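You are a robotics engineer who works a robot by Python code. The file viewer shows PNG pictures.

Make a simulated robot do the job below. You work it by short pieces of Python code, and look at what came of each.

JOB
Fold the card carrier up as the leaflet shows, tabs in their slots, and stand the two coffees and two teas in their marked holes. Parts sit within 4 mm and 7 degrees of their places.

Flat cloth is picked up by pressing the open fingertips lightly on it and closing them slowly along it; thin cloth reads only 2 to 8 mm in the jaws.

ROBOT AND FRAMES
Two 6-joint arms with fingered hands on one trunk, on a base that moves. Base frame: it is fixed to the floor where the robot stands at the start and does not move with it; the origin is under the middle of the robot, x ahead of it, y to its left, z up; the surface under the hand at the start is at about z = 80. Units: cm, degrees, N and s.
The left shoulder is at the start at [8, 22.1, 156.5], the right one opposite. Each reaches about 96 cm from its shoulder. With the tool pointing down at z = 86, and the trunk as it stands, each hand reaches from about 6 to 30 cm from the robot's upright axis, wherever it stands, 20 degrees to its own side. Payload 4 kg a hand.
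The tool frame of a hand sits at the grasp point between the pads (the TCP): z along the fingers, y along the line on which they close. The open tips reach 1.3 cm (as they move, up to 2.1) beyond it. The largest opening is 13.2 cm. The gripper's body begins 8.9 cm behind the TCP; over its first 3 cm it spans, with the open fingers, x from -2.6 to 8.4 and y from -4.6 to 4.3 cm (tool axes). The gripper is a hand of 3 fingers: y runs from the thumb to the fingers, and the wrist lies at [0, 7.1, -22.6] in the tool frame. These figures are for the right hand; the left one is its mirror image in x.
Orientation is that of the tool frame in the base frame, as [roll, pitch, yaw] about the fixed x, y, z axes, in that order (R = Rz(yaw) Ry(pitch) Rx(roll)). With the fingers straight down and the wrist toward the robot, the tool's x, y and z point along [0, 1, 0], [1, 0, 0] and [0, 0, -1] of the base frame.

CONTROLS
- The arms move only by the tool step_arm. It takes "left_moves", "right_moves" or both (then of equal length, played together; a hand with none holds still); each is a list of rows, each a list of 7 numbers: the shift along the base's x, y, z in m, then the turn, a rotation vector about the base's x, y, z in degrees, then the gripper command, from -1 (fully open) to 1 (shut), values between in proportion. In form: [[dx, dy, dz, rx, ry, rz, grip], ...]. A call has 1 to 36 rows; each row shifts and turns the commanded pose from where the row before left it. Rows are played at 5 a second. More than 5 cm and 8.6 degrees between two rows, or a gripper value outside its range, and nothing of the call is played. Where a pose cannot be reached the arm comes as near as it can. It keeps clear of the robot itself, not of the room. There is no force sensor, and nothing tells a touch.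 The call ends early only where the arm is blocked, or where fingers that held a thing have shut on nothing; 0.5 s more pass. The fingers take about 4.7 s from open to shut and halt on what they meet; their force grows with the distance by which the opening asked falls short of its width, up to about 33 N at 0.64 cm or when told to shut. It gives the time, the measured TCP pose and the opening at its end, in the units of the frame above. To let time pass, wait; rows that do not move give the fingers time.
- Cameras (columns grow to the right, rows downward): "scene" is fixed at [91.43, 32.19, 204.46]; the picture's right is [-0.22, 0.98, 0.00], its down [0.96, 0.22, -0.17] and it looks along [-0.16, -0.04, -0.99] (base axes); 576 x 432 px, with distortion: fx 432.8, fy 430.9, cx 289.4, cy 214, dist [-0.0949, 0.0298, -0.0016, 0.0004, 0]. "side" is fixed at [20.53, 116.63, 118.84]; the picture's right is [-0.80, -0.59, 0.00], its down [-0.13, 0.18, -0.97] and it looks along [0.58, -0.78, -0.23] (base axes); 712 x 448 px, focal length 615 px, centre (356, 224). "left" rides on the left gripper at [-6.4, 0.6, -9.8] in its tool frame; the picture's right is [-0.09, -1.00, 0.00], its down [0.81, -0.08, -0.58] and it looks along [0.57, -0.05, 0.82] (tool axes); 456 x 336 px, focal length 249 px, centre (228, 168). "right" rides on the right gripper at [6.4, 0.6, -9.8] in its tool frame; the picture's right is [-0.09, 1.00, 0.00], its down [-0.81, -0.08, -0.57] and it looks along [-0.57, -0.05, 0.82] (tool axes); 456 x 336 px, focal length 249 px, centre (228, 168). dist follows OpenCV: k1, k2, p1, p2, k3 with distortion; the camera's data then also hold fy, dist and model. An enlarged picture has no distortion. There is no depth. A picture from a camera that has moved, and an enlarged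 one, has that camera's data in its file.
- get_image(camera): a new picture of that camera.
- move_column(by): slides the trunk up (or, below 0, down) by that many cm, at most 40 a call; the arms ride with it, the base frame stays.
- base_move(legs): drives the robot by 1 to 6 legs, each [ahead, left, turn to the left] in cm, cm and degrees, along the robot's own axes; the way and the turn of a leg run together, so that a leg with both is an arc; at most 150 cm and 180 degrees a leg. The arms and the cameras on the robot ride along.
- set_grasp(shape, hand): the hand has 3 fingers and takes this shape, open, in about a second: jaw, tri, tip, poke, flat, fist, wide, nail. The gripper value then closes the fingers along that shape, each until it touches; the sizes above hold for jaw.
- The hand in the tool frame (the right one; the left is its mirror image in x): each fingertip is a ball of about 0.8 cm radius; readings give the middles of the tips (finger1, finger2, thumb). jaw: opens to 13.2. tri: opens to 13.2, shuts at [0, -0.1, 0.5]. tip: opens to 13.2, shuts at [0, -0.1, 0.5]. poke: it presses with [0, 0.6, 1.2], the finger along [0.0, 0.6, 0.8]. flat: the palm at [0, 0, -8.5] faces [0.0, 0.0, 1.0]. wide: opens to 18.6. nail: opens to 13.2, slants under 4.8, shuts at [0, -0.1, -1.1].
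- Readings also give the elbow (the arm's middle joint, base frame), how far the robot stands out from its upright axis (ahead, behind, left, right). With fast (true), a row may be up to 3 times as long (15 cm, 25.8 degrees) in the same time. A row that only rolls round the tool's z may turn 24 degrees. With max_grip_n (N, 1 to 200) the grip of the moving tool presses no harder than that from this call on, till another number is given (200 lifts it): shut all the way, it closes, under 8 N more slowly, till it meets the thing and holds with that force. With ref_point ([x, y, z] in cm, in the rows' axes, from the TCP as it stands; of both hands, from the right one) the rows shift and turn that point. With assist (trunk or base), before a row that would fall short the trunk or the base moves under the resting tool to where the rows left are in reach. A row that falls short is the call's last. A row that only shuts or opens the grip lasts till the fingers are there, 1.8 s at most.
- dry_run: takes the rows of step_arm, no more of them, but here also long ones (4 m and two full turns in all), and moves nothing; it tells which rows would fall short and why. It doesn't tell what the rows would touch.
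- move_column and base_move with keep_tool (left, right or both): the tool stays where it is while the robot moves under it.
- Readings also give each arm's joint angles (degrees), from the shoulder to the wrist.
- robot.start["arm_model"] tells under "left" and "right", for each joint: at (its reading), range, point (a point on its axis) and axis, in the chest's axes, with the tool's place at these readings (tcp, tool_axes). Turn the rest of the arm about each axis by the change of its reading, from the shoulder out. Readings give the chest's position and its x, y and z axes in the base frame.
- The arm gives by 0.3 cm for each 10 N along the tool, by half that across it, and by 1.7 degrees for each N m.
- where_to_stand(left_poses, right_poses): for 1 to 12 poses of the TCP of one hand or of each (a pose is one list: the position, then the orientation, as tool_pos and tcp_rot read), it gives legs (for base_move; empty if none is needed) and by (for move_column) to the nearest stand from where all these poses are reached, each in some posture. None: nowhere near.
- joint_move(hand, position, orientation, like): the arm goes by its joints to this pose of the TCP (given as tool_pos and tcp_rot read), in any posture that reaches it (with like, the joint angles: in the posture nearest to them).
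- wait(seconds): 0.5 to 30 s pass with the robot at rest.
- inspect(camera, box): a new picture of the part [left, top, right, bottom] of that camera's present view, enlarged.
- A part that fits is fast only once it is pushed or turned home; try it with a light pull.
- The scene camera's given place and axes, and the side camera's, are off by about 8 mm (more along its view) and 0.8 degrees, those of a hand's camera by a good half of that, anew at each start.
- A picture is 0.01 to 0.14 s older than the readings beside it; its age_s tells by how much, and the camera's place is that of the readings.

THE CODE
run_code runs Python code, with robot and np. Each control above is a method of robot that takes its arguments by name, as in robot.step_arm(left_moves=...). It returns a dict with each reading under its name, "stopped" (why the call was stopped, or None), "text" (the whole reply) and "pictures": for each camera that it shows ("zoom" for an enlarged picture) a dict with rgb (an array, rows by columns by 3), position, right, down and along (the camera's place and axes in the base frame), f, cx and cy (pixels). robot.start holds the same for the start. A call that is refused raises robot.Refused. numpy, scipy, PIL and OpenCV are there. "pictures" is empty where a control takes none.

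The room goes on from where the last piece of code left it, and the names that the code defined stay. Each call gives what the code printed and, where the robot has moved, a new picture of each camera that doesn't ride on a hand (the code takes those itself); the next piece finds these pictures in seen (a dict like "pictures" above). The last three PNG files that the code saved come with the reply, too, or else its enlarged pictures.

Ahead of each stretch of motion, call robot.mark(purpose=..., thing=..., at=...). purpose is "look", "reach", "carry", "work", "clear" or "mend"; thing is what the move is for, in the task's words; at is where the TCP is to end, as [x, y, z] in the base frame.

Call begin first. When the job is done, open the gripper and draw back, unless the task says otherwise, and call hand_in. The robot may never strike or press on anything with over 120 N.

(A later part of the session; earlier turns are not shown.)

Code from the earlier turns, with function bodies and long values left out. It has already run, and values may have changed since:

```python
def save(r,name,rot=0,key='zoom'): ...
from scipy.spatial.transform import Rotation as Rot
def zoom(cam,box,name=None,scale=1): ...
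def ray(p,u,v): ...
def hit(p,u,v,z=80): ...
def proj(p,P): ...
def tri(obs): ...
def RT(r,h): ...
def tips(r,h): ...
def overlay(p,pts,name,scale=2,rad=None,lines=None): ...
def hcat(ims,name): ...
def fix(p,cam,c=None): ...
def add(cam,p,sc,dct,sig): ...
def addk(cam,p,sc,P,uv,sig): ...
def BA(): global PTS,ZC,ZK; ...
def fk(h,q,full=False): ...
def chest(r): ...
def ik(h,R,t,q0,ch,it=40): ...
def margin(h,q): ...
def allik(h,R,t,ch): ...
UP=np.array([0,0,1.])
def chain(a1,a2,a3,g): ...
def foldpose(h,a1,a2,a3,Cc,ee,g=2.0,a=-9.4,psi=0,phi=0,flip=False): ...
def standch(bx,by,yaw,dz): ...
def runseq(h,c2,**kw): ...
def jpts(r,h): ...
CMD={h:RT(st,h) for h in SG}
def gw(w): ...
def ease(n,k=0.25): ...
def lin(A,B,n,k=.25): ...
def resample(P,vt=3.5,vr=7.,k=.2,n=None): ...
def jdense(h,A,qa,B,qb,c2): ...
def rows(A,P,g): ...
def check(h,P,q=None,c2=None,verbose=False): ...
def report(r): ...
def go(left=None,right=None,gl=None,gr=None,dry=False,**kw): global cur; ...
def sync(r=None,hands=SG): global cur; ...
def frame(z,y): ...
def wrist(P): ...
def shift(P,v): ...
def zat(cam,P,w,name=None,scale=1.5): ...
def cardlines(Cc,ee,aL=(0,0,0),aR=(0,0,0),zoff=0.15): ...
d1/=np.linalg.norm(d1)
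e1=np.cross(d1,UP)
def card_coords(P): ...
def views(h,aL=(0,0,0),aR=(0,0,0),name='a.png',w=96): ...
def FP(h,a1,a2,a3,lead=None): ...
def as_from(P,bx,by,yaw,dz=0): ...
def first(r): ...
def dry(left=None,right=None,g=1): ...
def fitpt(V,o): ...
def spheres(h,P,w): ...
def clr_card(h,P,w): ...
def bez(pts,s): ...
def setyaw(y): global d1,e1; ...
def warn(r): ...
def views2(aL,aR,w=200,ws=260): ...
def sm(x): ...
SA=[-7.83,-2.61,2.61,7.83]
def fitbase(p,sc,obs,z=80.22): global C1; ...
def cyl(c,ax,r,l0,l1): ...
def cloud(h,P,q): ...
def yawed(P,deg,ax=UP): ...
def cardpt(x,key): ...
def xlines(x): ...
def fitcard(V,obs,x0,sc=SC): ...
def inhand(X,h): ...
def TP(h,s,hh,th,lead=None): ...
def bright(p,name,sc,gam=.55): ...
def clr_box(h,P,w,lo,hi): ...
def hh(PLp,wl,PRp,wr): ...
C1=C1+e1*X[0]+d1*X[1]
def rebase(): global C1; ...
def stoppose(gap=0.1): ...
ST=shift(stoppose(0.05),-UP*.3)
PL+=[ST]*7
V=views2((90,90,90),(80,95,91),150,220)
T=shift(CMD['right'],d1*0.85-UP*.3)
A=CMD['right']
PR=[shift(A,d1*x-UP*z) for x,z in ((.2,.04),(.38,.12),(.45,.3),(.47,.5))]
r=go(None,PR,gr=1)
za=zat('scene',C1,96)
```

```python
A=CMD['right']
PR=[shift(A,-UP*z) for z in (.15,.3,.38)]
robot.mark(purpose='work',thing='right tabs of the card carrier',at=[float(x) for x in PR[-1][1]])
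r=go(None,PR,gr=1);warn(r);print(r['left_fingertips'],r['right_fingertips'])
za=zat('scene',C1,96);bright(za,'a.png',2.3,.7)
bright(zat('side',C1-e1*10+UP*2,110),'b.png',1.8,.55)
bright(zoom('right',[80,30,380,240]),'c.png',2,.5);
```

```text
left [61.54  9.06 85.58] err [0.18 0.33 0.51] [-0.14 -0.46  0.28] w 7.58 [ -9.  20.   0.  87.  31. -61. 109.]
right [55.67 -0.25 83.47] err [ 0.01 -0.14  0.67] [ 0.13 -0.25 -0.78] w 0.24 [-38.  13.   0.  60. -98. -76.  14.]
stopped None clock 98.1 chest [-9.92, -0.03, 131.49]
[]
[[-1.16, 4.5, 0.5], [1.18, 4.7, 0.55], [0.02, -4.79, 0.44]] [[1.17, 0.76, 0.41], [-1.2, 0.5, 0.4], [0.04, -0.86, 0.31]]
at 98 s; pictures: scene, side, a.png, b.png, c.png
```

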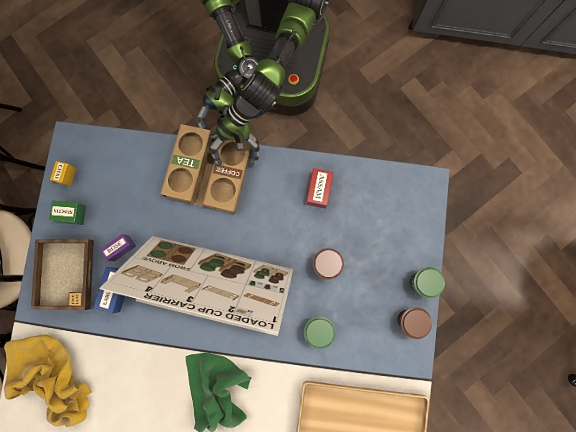

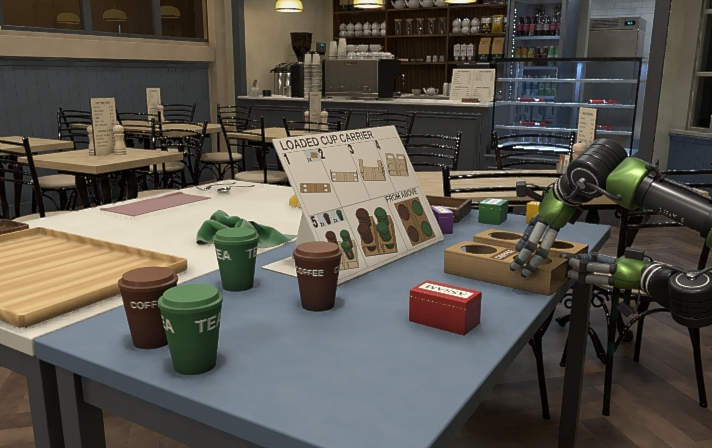

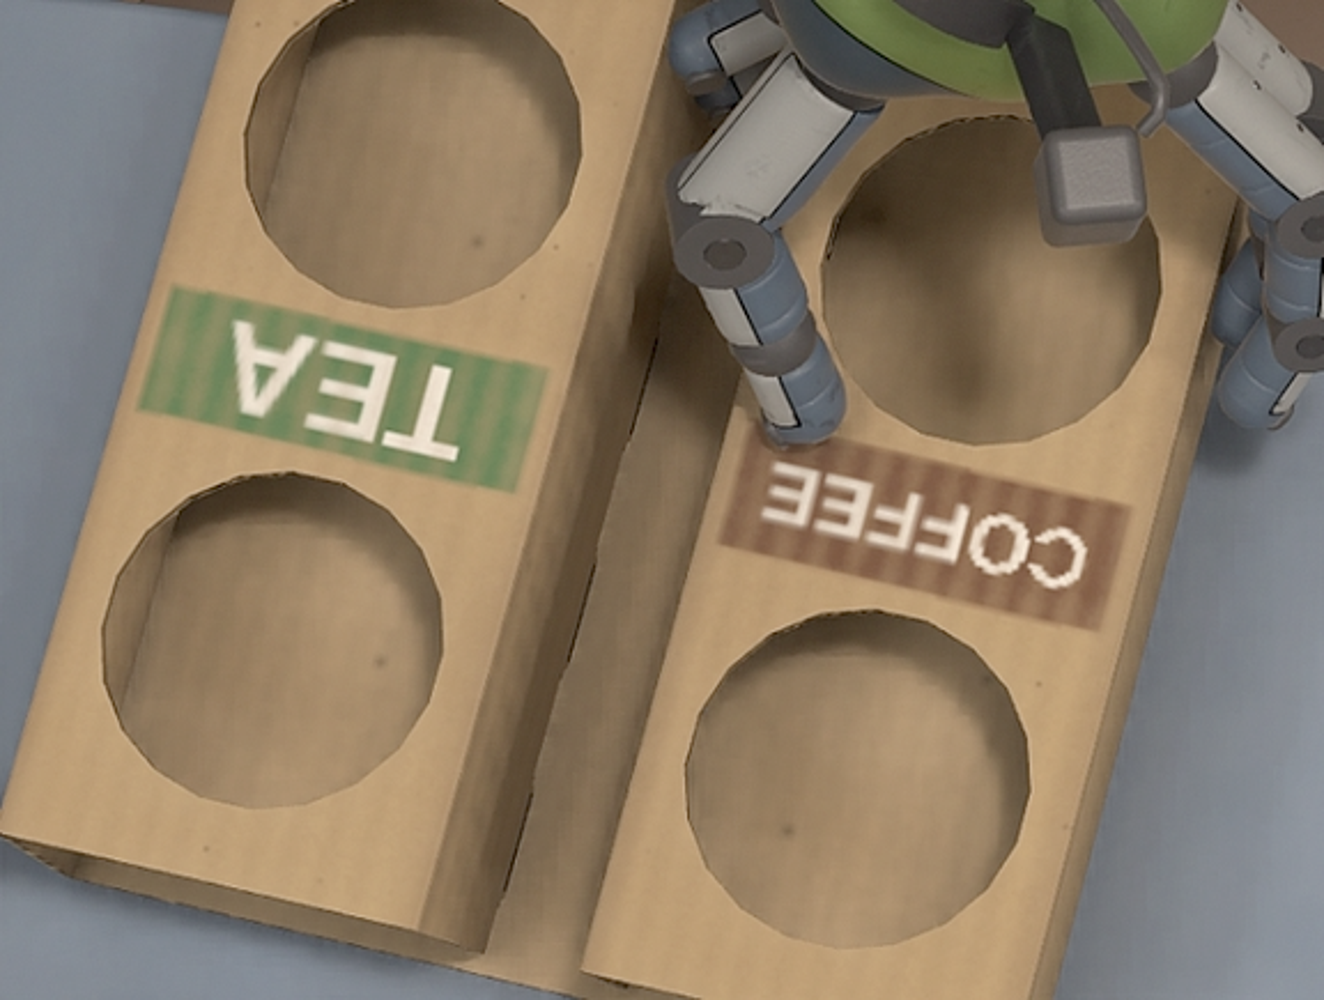

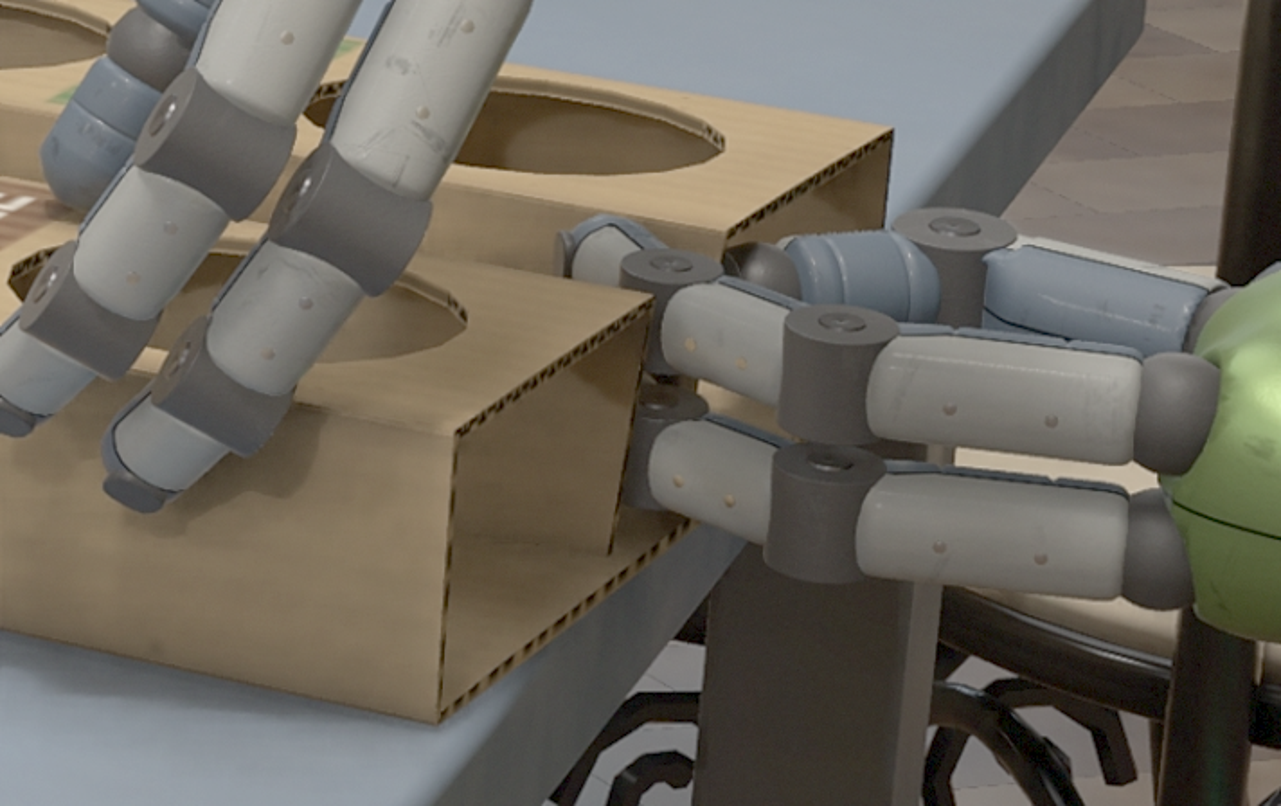

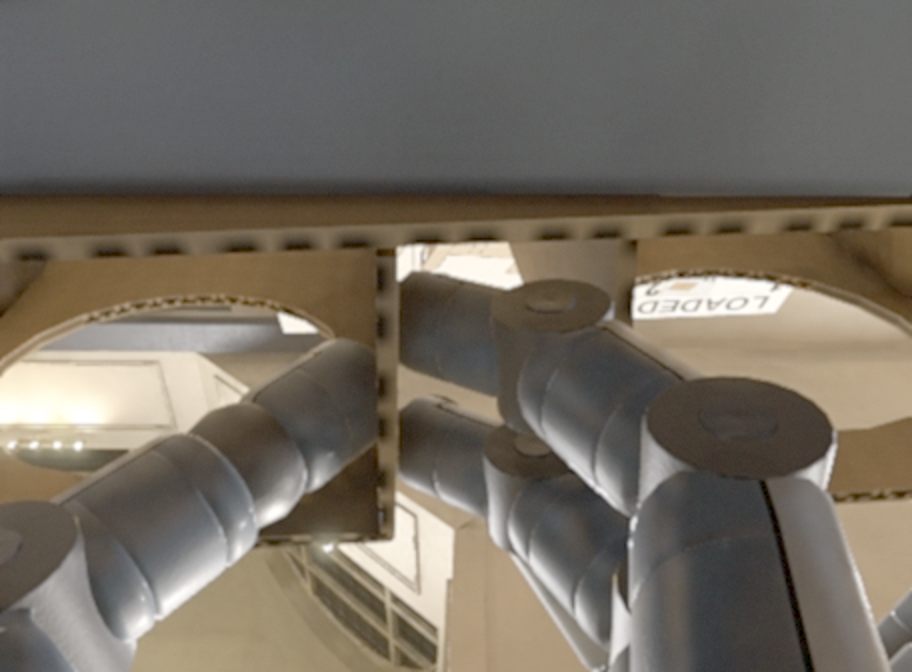

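```python
A=CMD['right']
PR=[shift(A,d1*x+UP*z) for x,z in ((0,.45),(-.03,.85),(-.16,.88),(-.27,.8),(-.29,.6),(-.29,.35))]
robot.mark(purpose='mend',thing='right tabs of the card carrier',at=[float(x) for x in PR[-1][1]])
r=go(None,PR,gr=1);warn(r);print(r['left_fingertips'],r['right_fingertips'])
za=zat('scene',C1,96);bright(za,'a.png',2.3,.7)
bright(zat('side',C1-e1*10+UP*2,110),'b.png',1.8,.55)
bright(zoom('right',[80,30,380,240]),'c.png',2,.5);
```

```text
left [61.56  9.05 85.57] err [0.2  0.32 0.5 ] [-0.26 -0.41  0.13] w 7.57 [ -9.  20.   0.  87.  31. -61. 109.]
right [55.67 -0.32 83.18] err [0.   0.08 0.03] [-0.11  0.09 -0.7 ] w 0.26 [-38.  13.   0.  61. -98. -76.  13.]
stopped None clock 99.8 chest [-9.77, 0.08, 131.48]
[]
[[-1.16, 4.5, 0.5], [1.12, 4.67, 0.51], [0.02, -4.79, 0.44]] [[1.17, 0.76, 0.41], [-1.2, 0.5, 0.4], [0.04, -0.86, 0.31]]
at 100 s; pictures: scene, side, a.png, b.png, c.png
```

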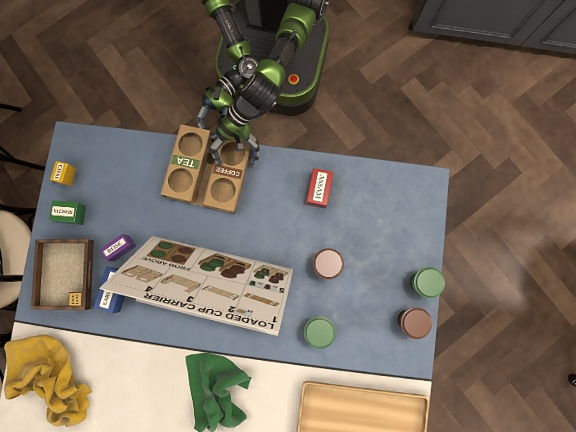

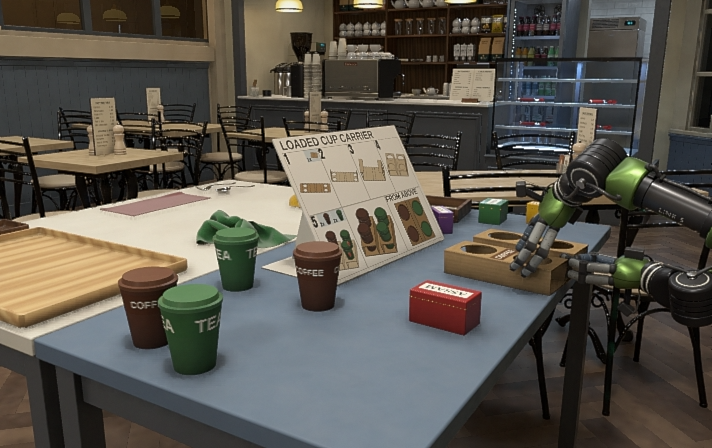

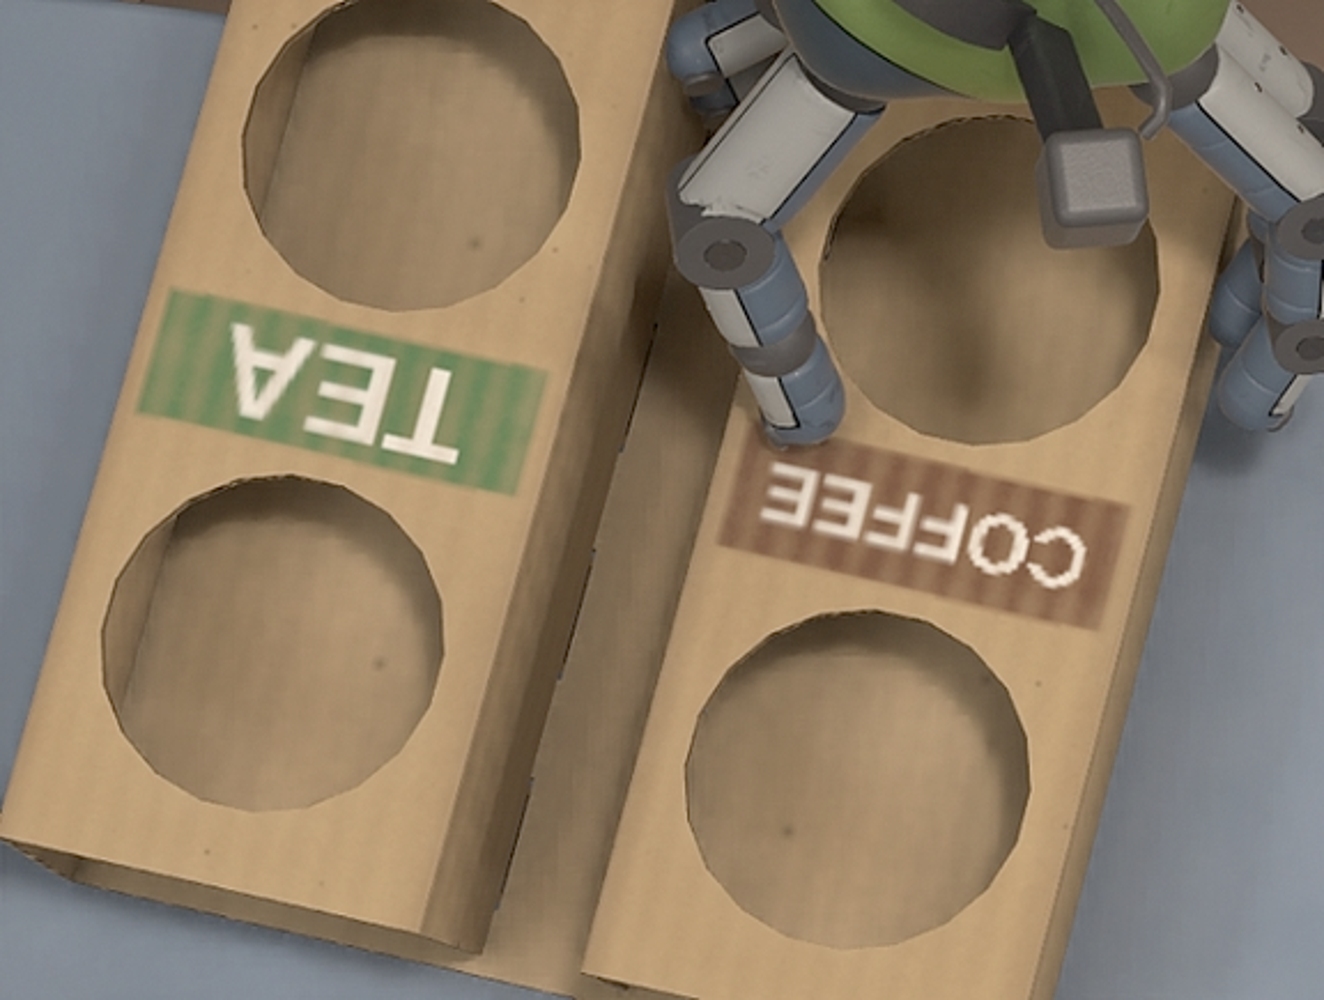

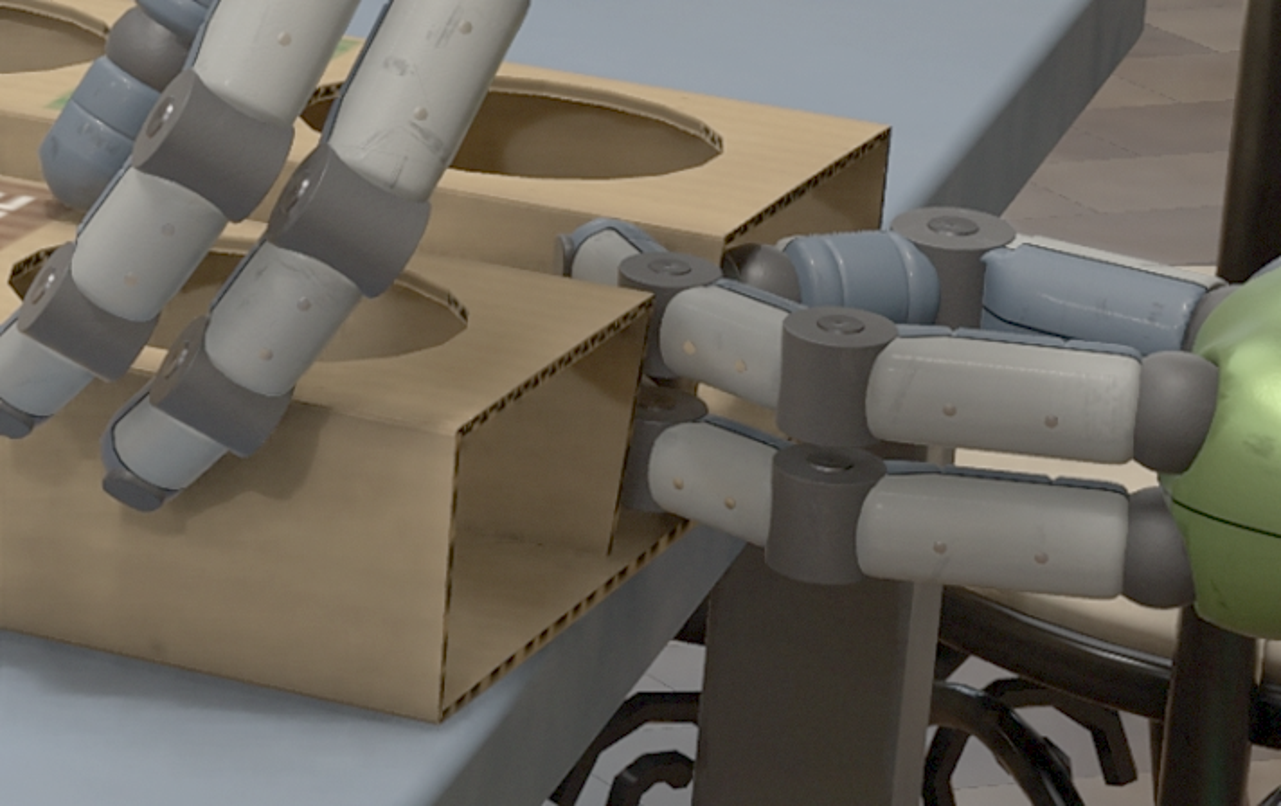

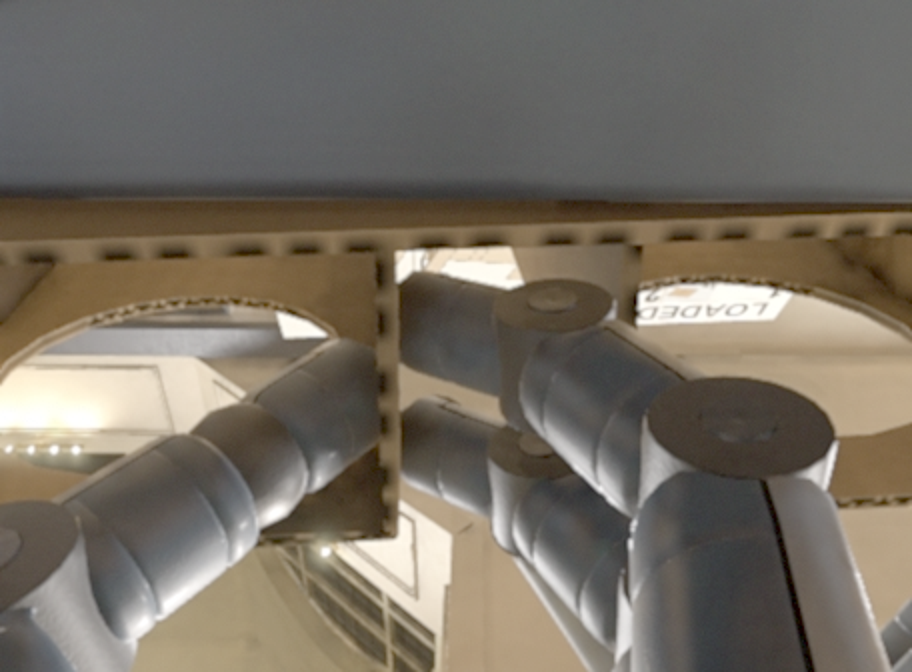

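```python
A=CMD['right']
PR=[shift(A,-UP*z) for z in (.2,.42,.55)]
robot.mark(purpose='work',thing='right tabs of the card carrier',at=[float(x) for x in PR[-1][1]])
r=go(None,PR,gr=1);warn(r);print(r['left_fingertips'],r['right_fingertips'])
za=zat('scene',C1,96);bright(za,'a.png',2.3,.7)
zb=zat('side',C1-e1*10+UP*2,110);bright(zb,'b.png',1.8,.55)
zc=zoom('right',[80,30,380,240]);bright(zc,'c.png',2,.5);
```

```text
left [61.53  9.04 85.61] err [0.17 0.31 0.54] [-0.22 -0.5   0.23] w 7.71 [ -9.  20.   0.  87.  31. -61. 109.]
right [55.62 -0.36 83.07] err [-0.05  0.04  0.47] [ 0.03 -0.25 -0.58] w 0.27 [-38.  13.   0.  60. -98. -76.  14.]
stopped None clock 100.9 chest [-9.89, 0.11, 131.56]
[]
[[-1.16, 4.5, 0.5], [1.12, 4.67, 0.51], [0.02, -4.79, 0.44]] [[1.17, 0.76, 0.41], [-1.2, 0.5, 0.4], [0.04, -0.86, 0.31]]
at 101 s; pictures: scene, side, a.png, b.png, c.png
```

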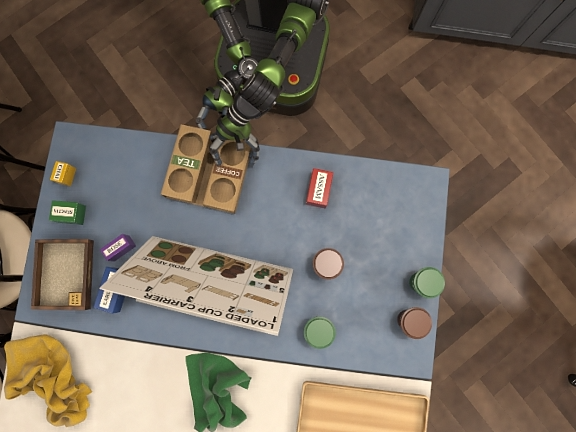

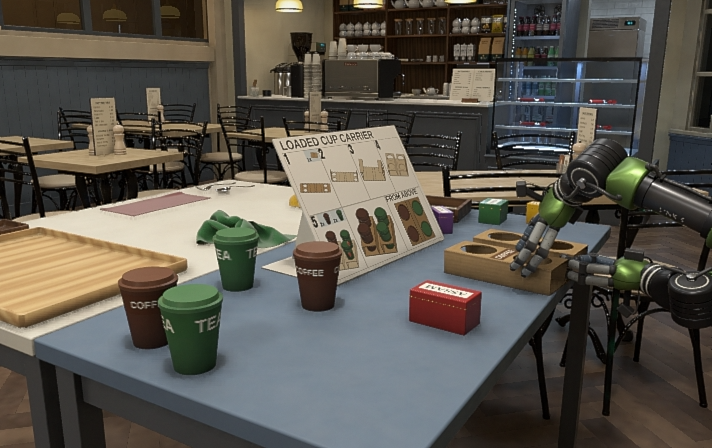

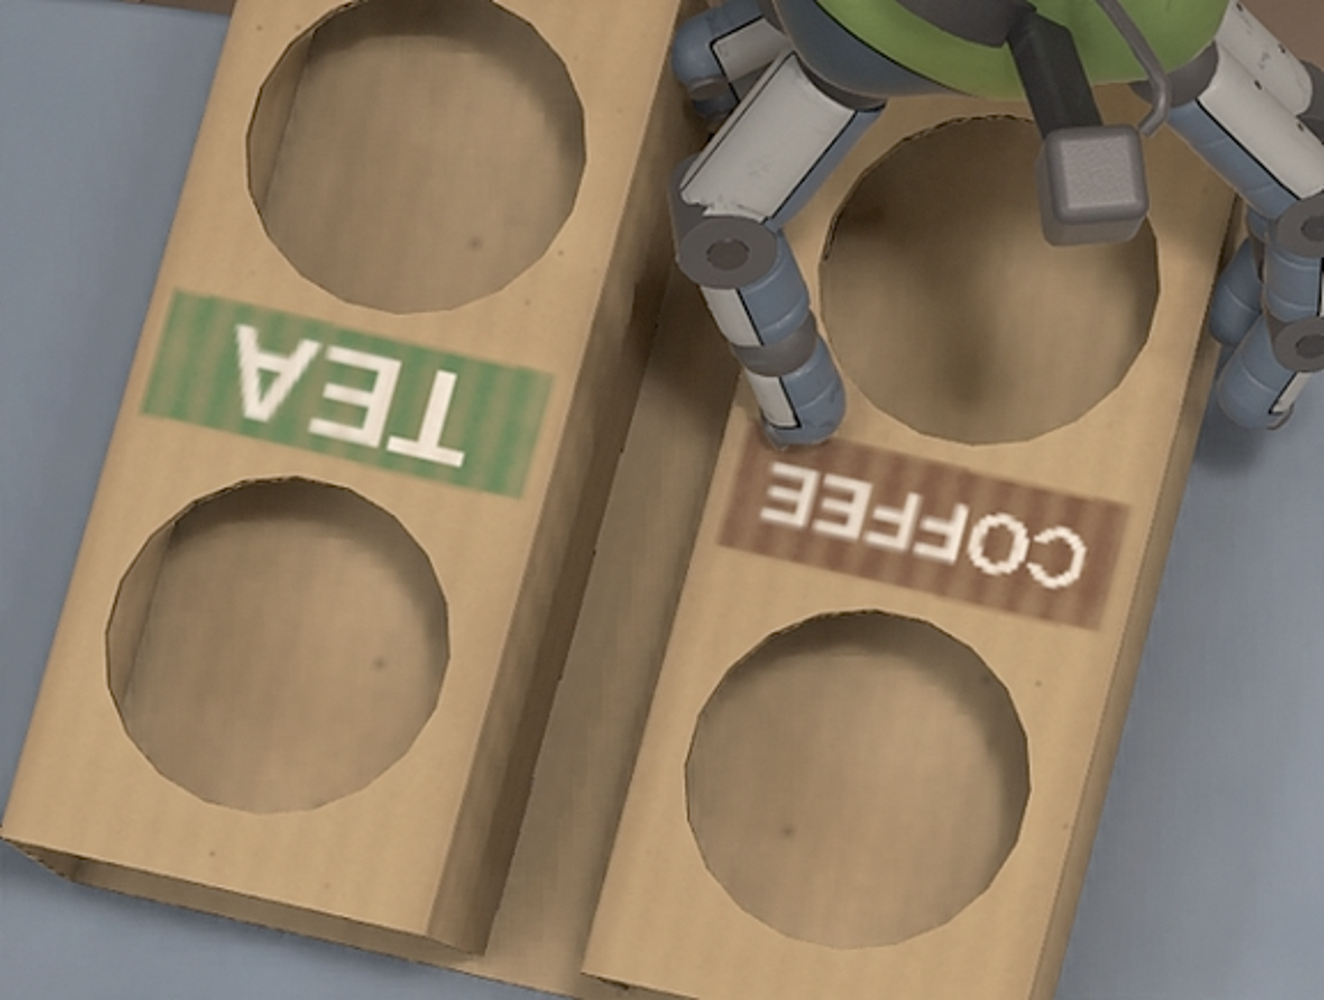

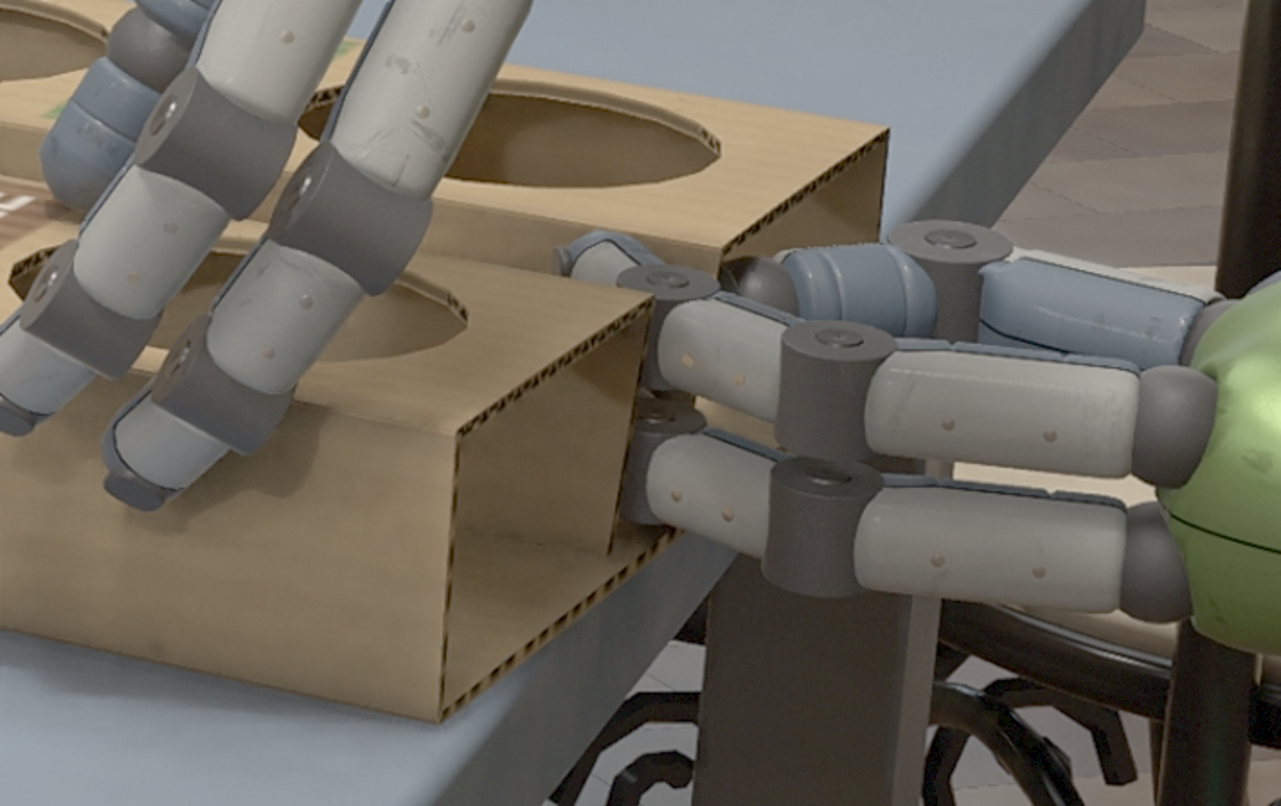

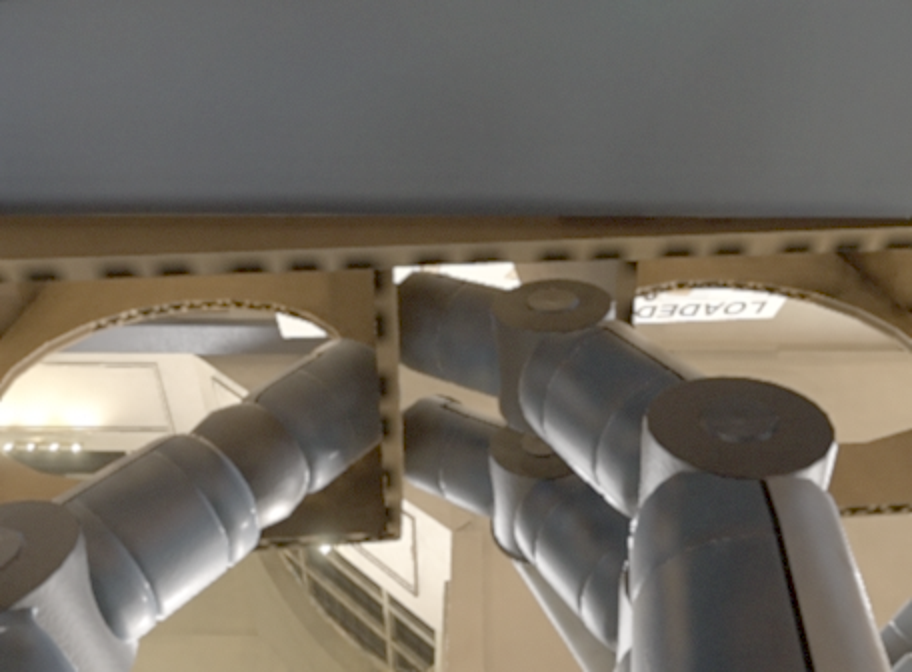

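```python
A=CMD['right'];B=CMD['left']
PR=[shift(A,UP*z) for z in (.3,.6,.8)];PL=[shift(B,UP*z) for z in (.15,.28,.35)]
robot.mark(purpose='work',thing='right tabs of the card carrier',at=[float(x) for x in PR[-1][1]])
r=go(PL,PR,gr=1);warn(r)
za=zat('scene',C1,96);bright(za,'a.png',2.3,.7)
zc=zoom('right',[80,30,380,240]);bright(zc,'c.png',2,.5);
```

```text
left [61.42  8.84 85.74] err [0.06 0.11 0.32] [-0.11 -0.33  0.02] w 7.52 [ -9.  20.   0.  88.  30. -61. 110.]
right [55.63 -0.5  83.29] err [-0.04 -0.1  -0.11] [-0.21  0.17 -0.5 ] w 0.26 [-38.  12.   0.  62. -98. -75.  13.]
stopped None clock 102.1 chest [-9.62, 0.02, 131.48]
[]
at 102 s; pictures: scene, side, a.png, c.png
```

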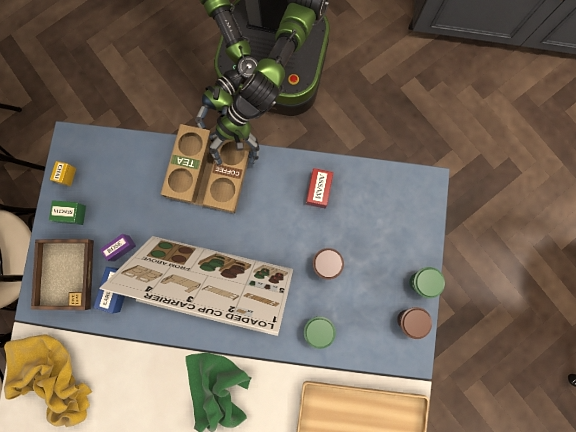

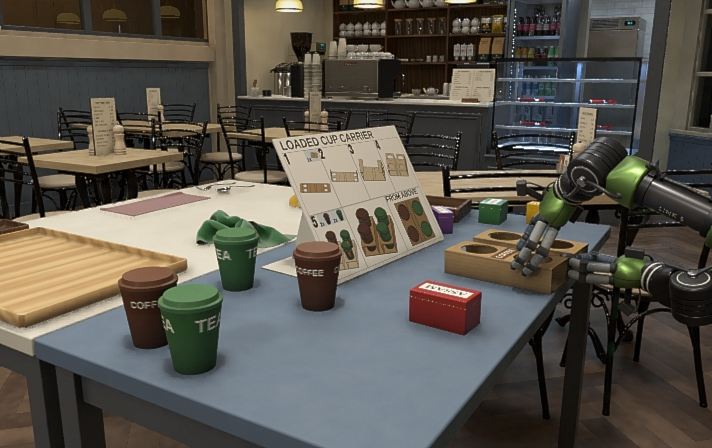

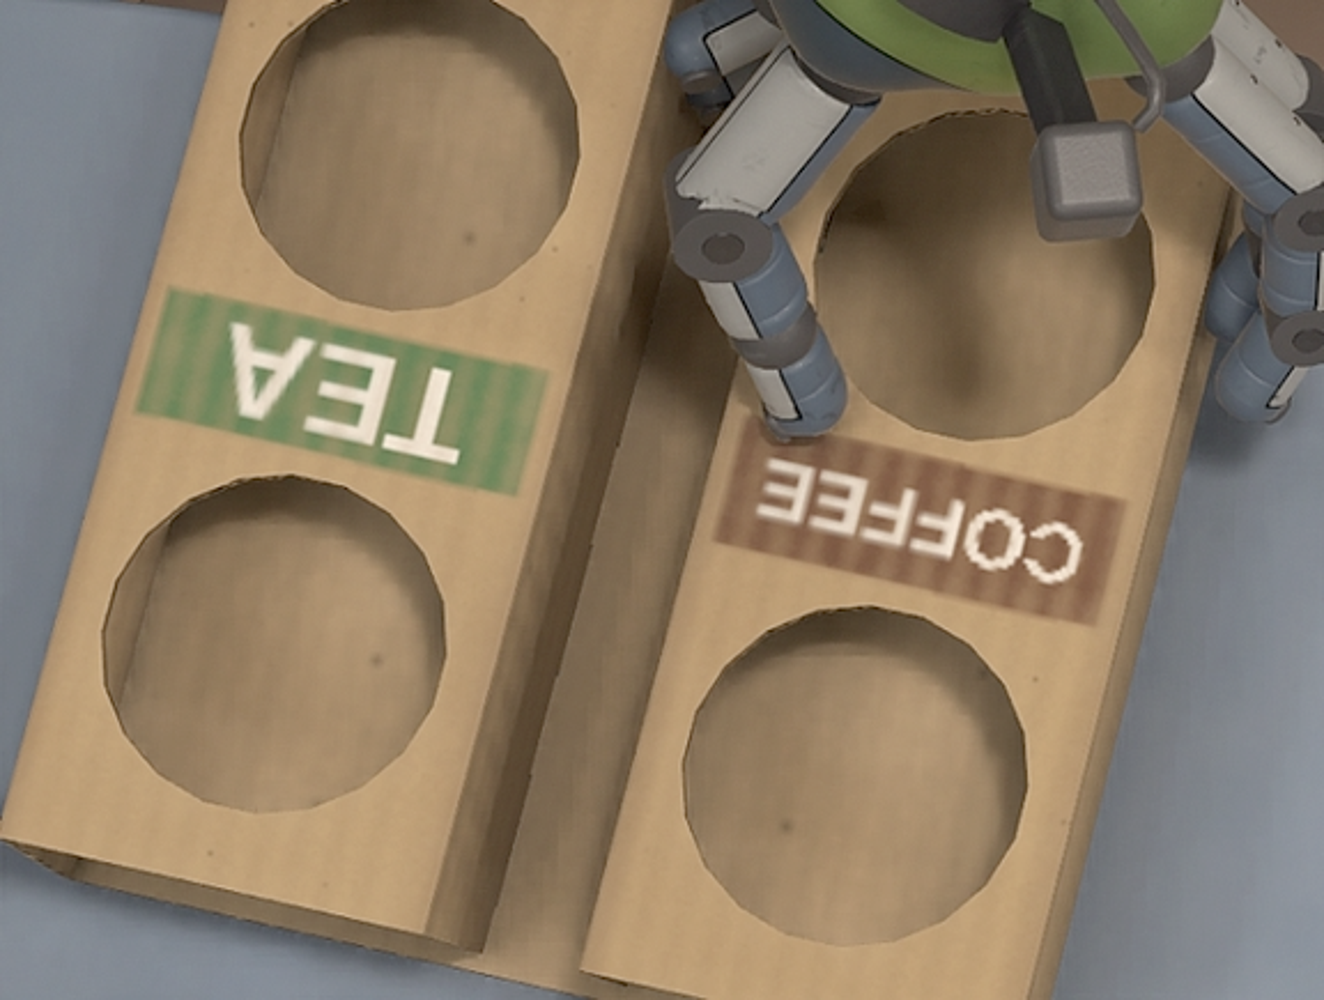

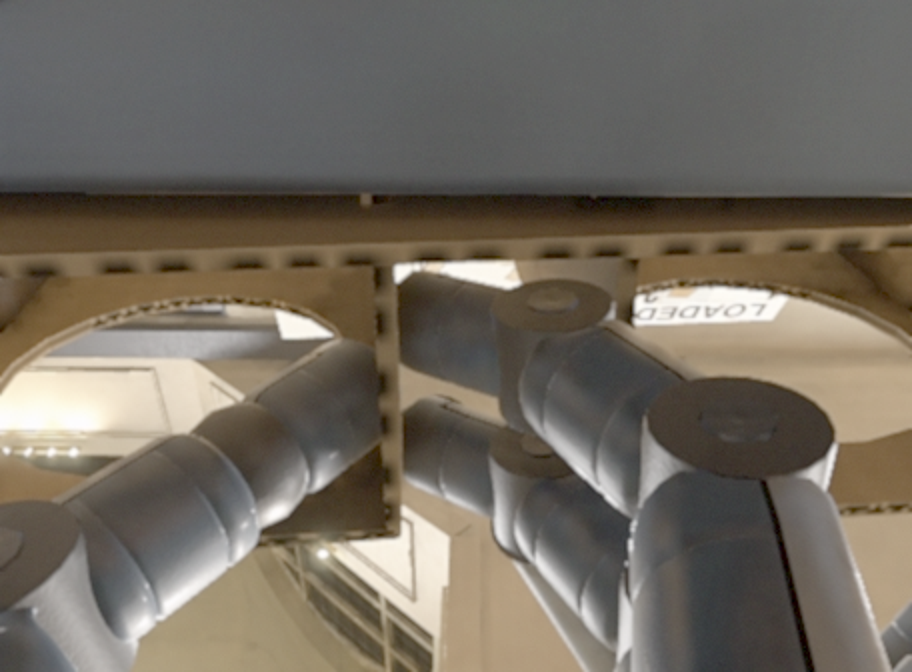

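```python
A=CMD['right'];B=CMD['left'];PL=[];PR=[]
S=ease(7,.3)
for s in S:
    Rz=Rot.from_euler('z',2.5*s,degrees=True).as_matrix();mv=(e1*3.5+d1*.3)*s
    PR.append((Rz@A[0],C1+Rz@(A[1]-C1)+mv-UP*.27*sm((s-.6)/.4)))
    PL.append((Rz@B[0],C1+Rz@(B[1]-C1)+mv+UP*(.2*min(1,s*8)-.42*sm((s-.7)/.3))))
t=dry(PL,PR);print(t)
robot.mark(purpose='carry',thing='card carrier',at=[float(x) for x in PR[-1][1]])
r=go(PL,PR,gr=1);warn(r)
C1=C1+e1*3.5+d1*.3;setyaw(3.5)
robot.mark(purpose='clear',thing='card carrier',at=[float(x) for x in CMD['right'][1]])
r=go(None,[CMD['right']],gr=gw(0.95));warn(r);print(r['right_fingertips'])
V=views2((90,90,90),(90,90,90),150,220)
```

```text
['every row is in reach']
left [64.33  9.12 85.56] err [-0.18  0.18  0.36] [-0.19 -0.16 -0.07] w 7.45 [ -9.  25.   0.  81.  30. -58. 110.]
right [59.31 -0.46 83.25] err [ 0.08 -0.03  0.12] [-0.13  0.39 -0.71] w 0.27 [ -35.   17.    0.   56. -100.  -70.   16.]
stopped None clock 104.2 chest [-9.64, 0.02, 131.49]
[]
left [64.5   9.22 85.54] err [-0.01  0.28  0.34] [-0.11 -0.12 -0.03] w 7.45 [ -9.  25.   0.  80.  30. -58. 110.]
right [59.29 -0.5  83.23] err [ 0.06 -0.07  0.1 ] [-0.1  -0.01 -0.7 ] w 0.88 [ -34.   17.    0.   56. -100.  -70.   16.]
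stopped None clock 105.5 chest [-9.61, 0.03, 131.48]
[]
[[1.24, 1.02, 0.41], [-1.16, 0.81, 0.43], [0.03, -1.13, 0.31]]
at 105 s; pictures: scene, side, a.png, b.png, c.png
```

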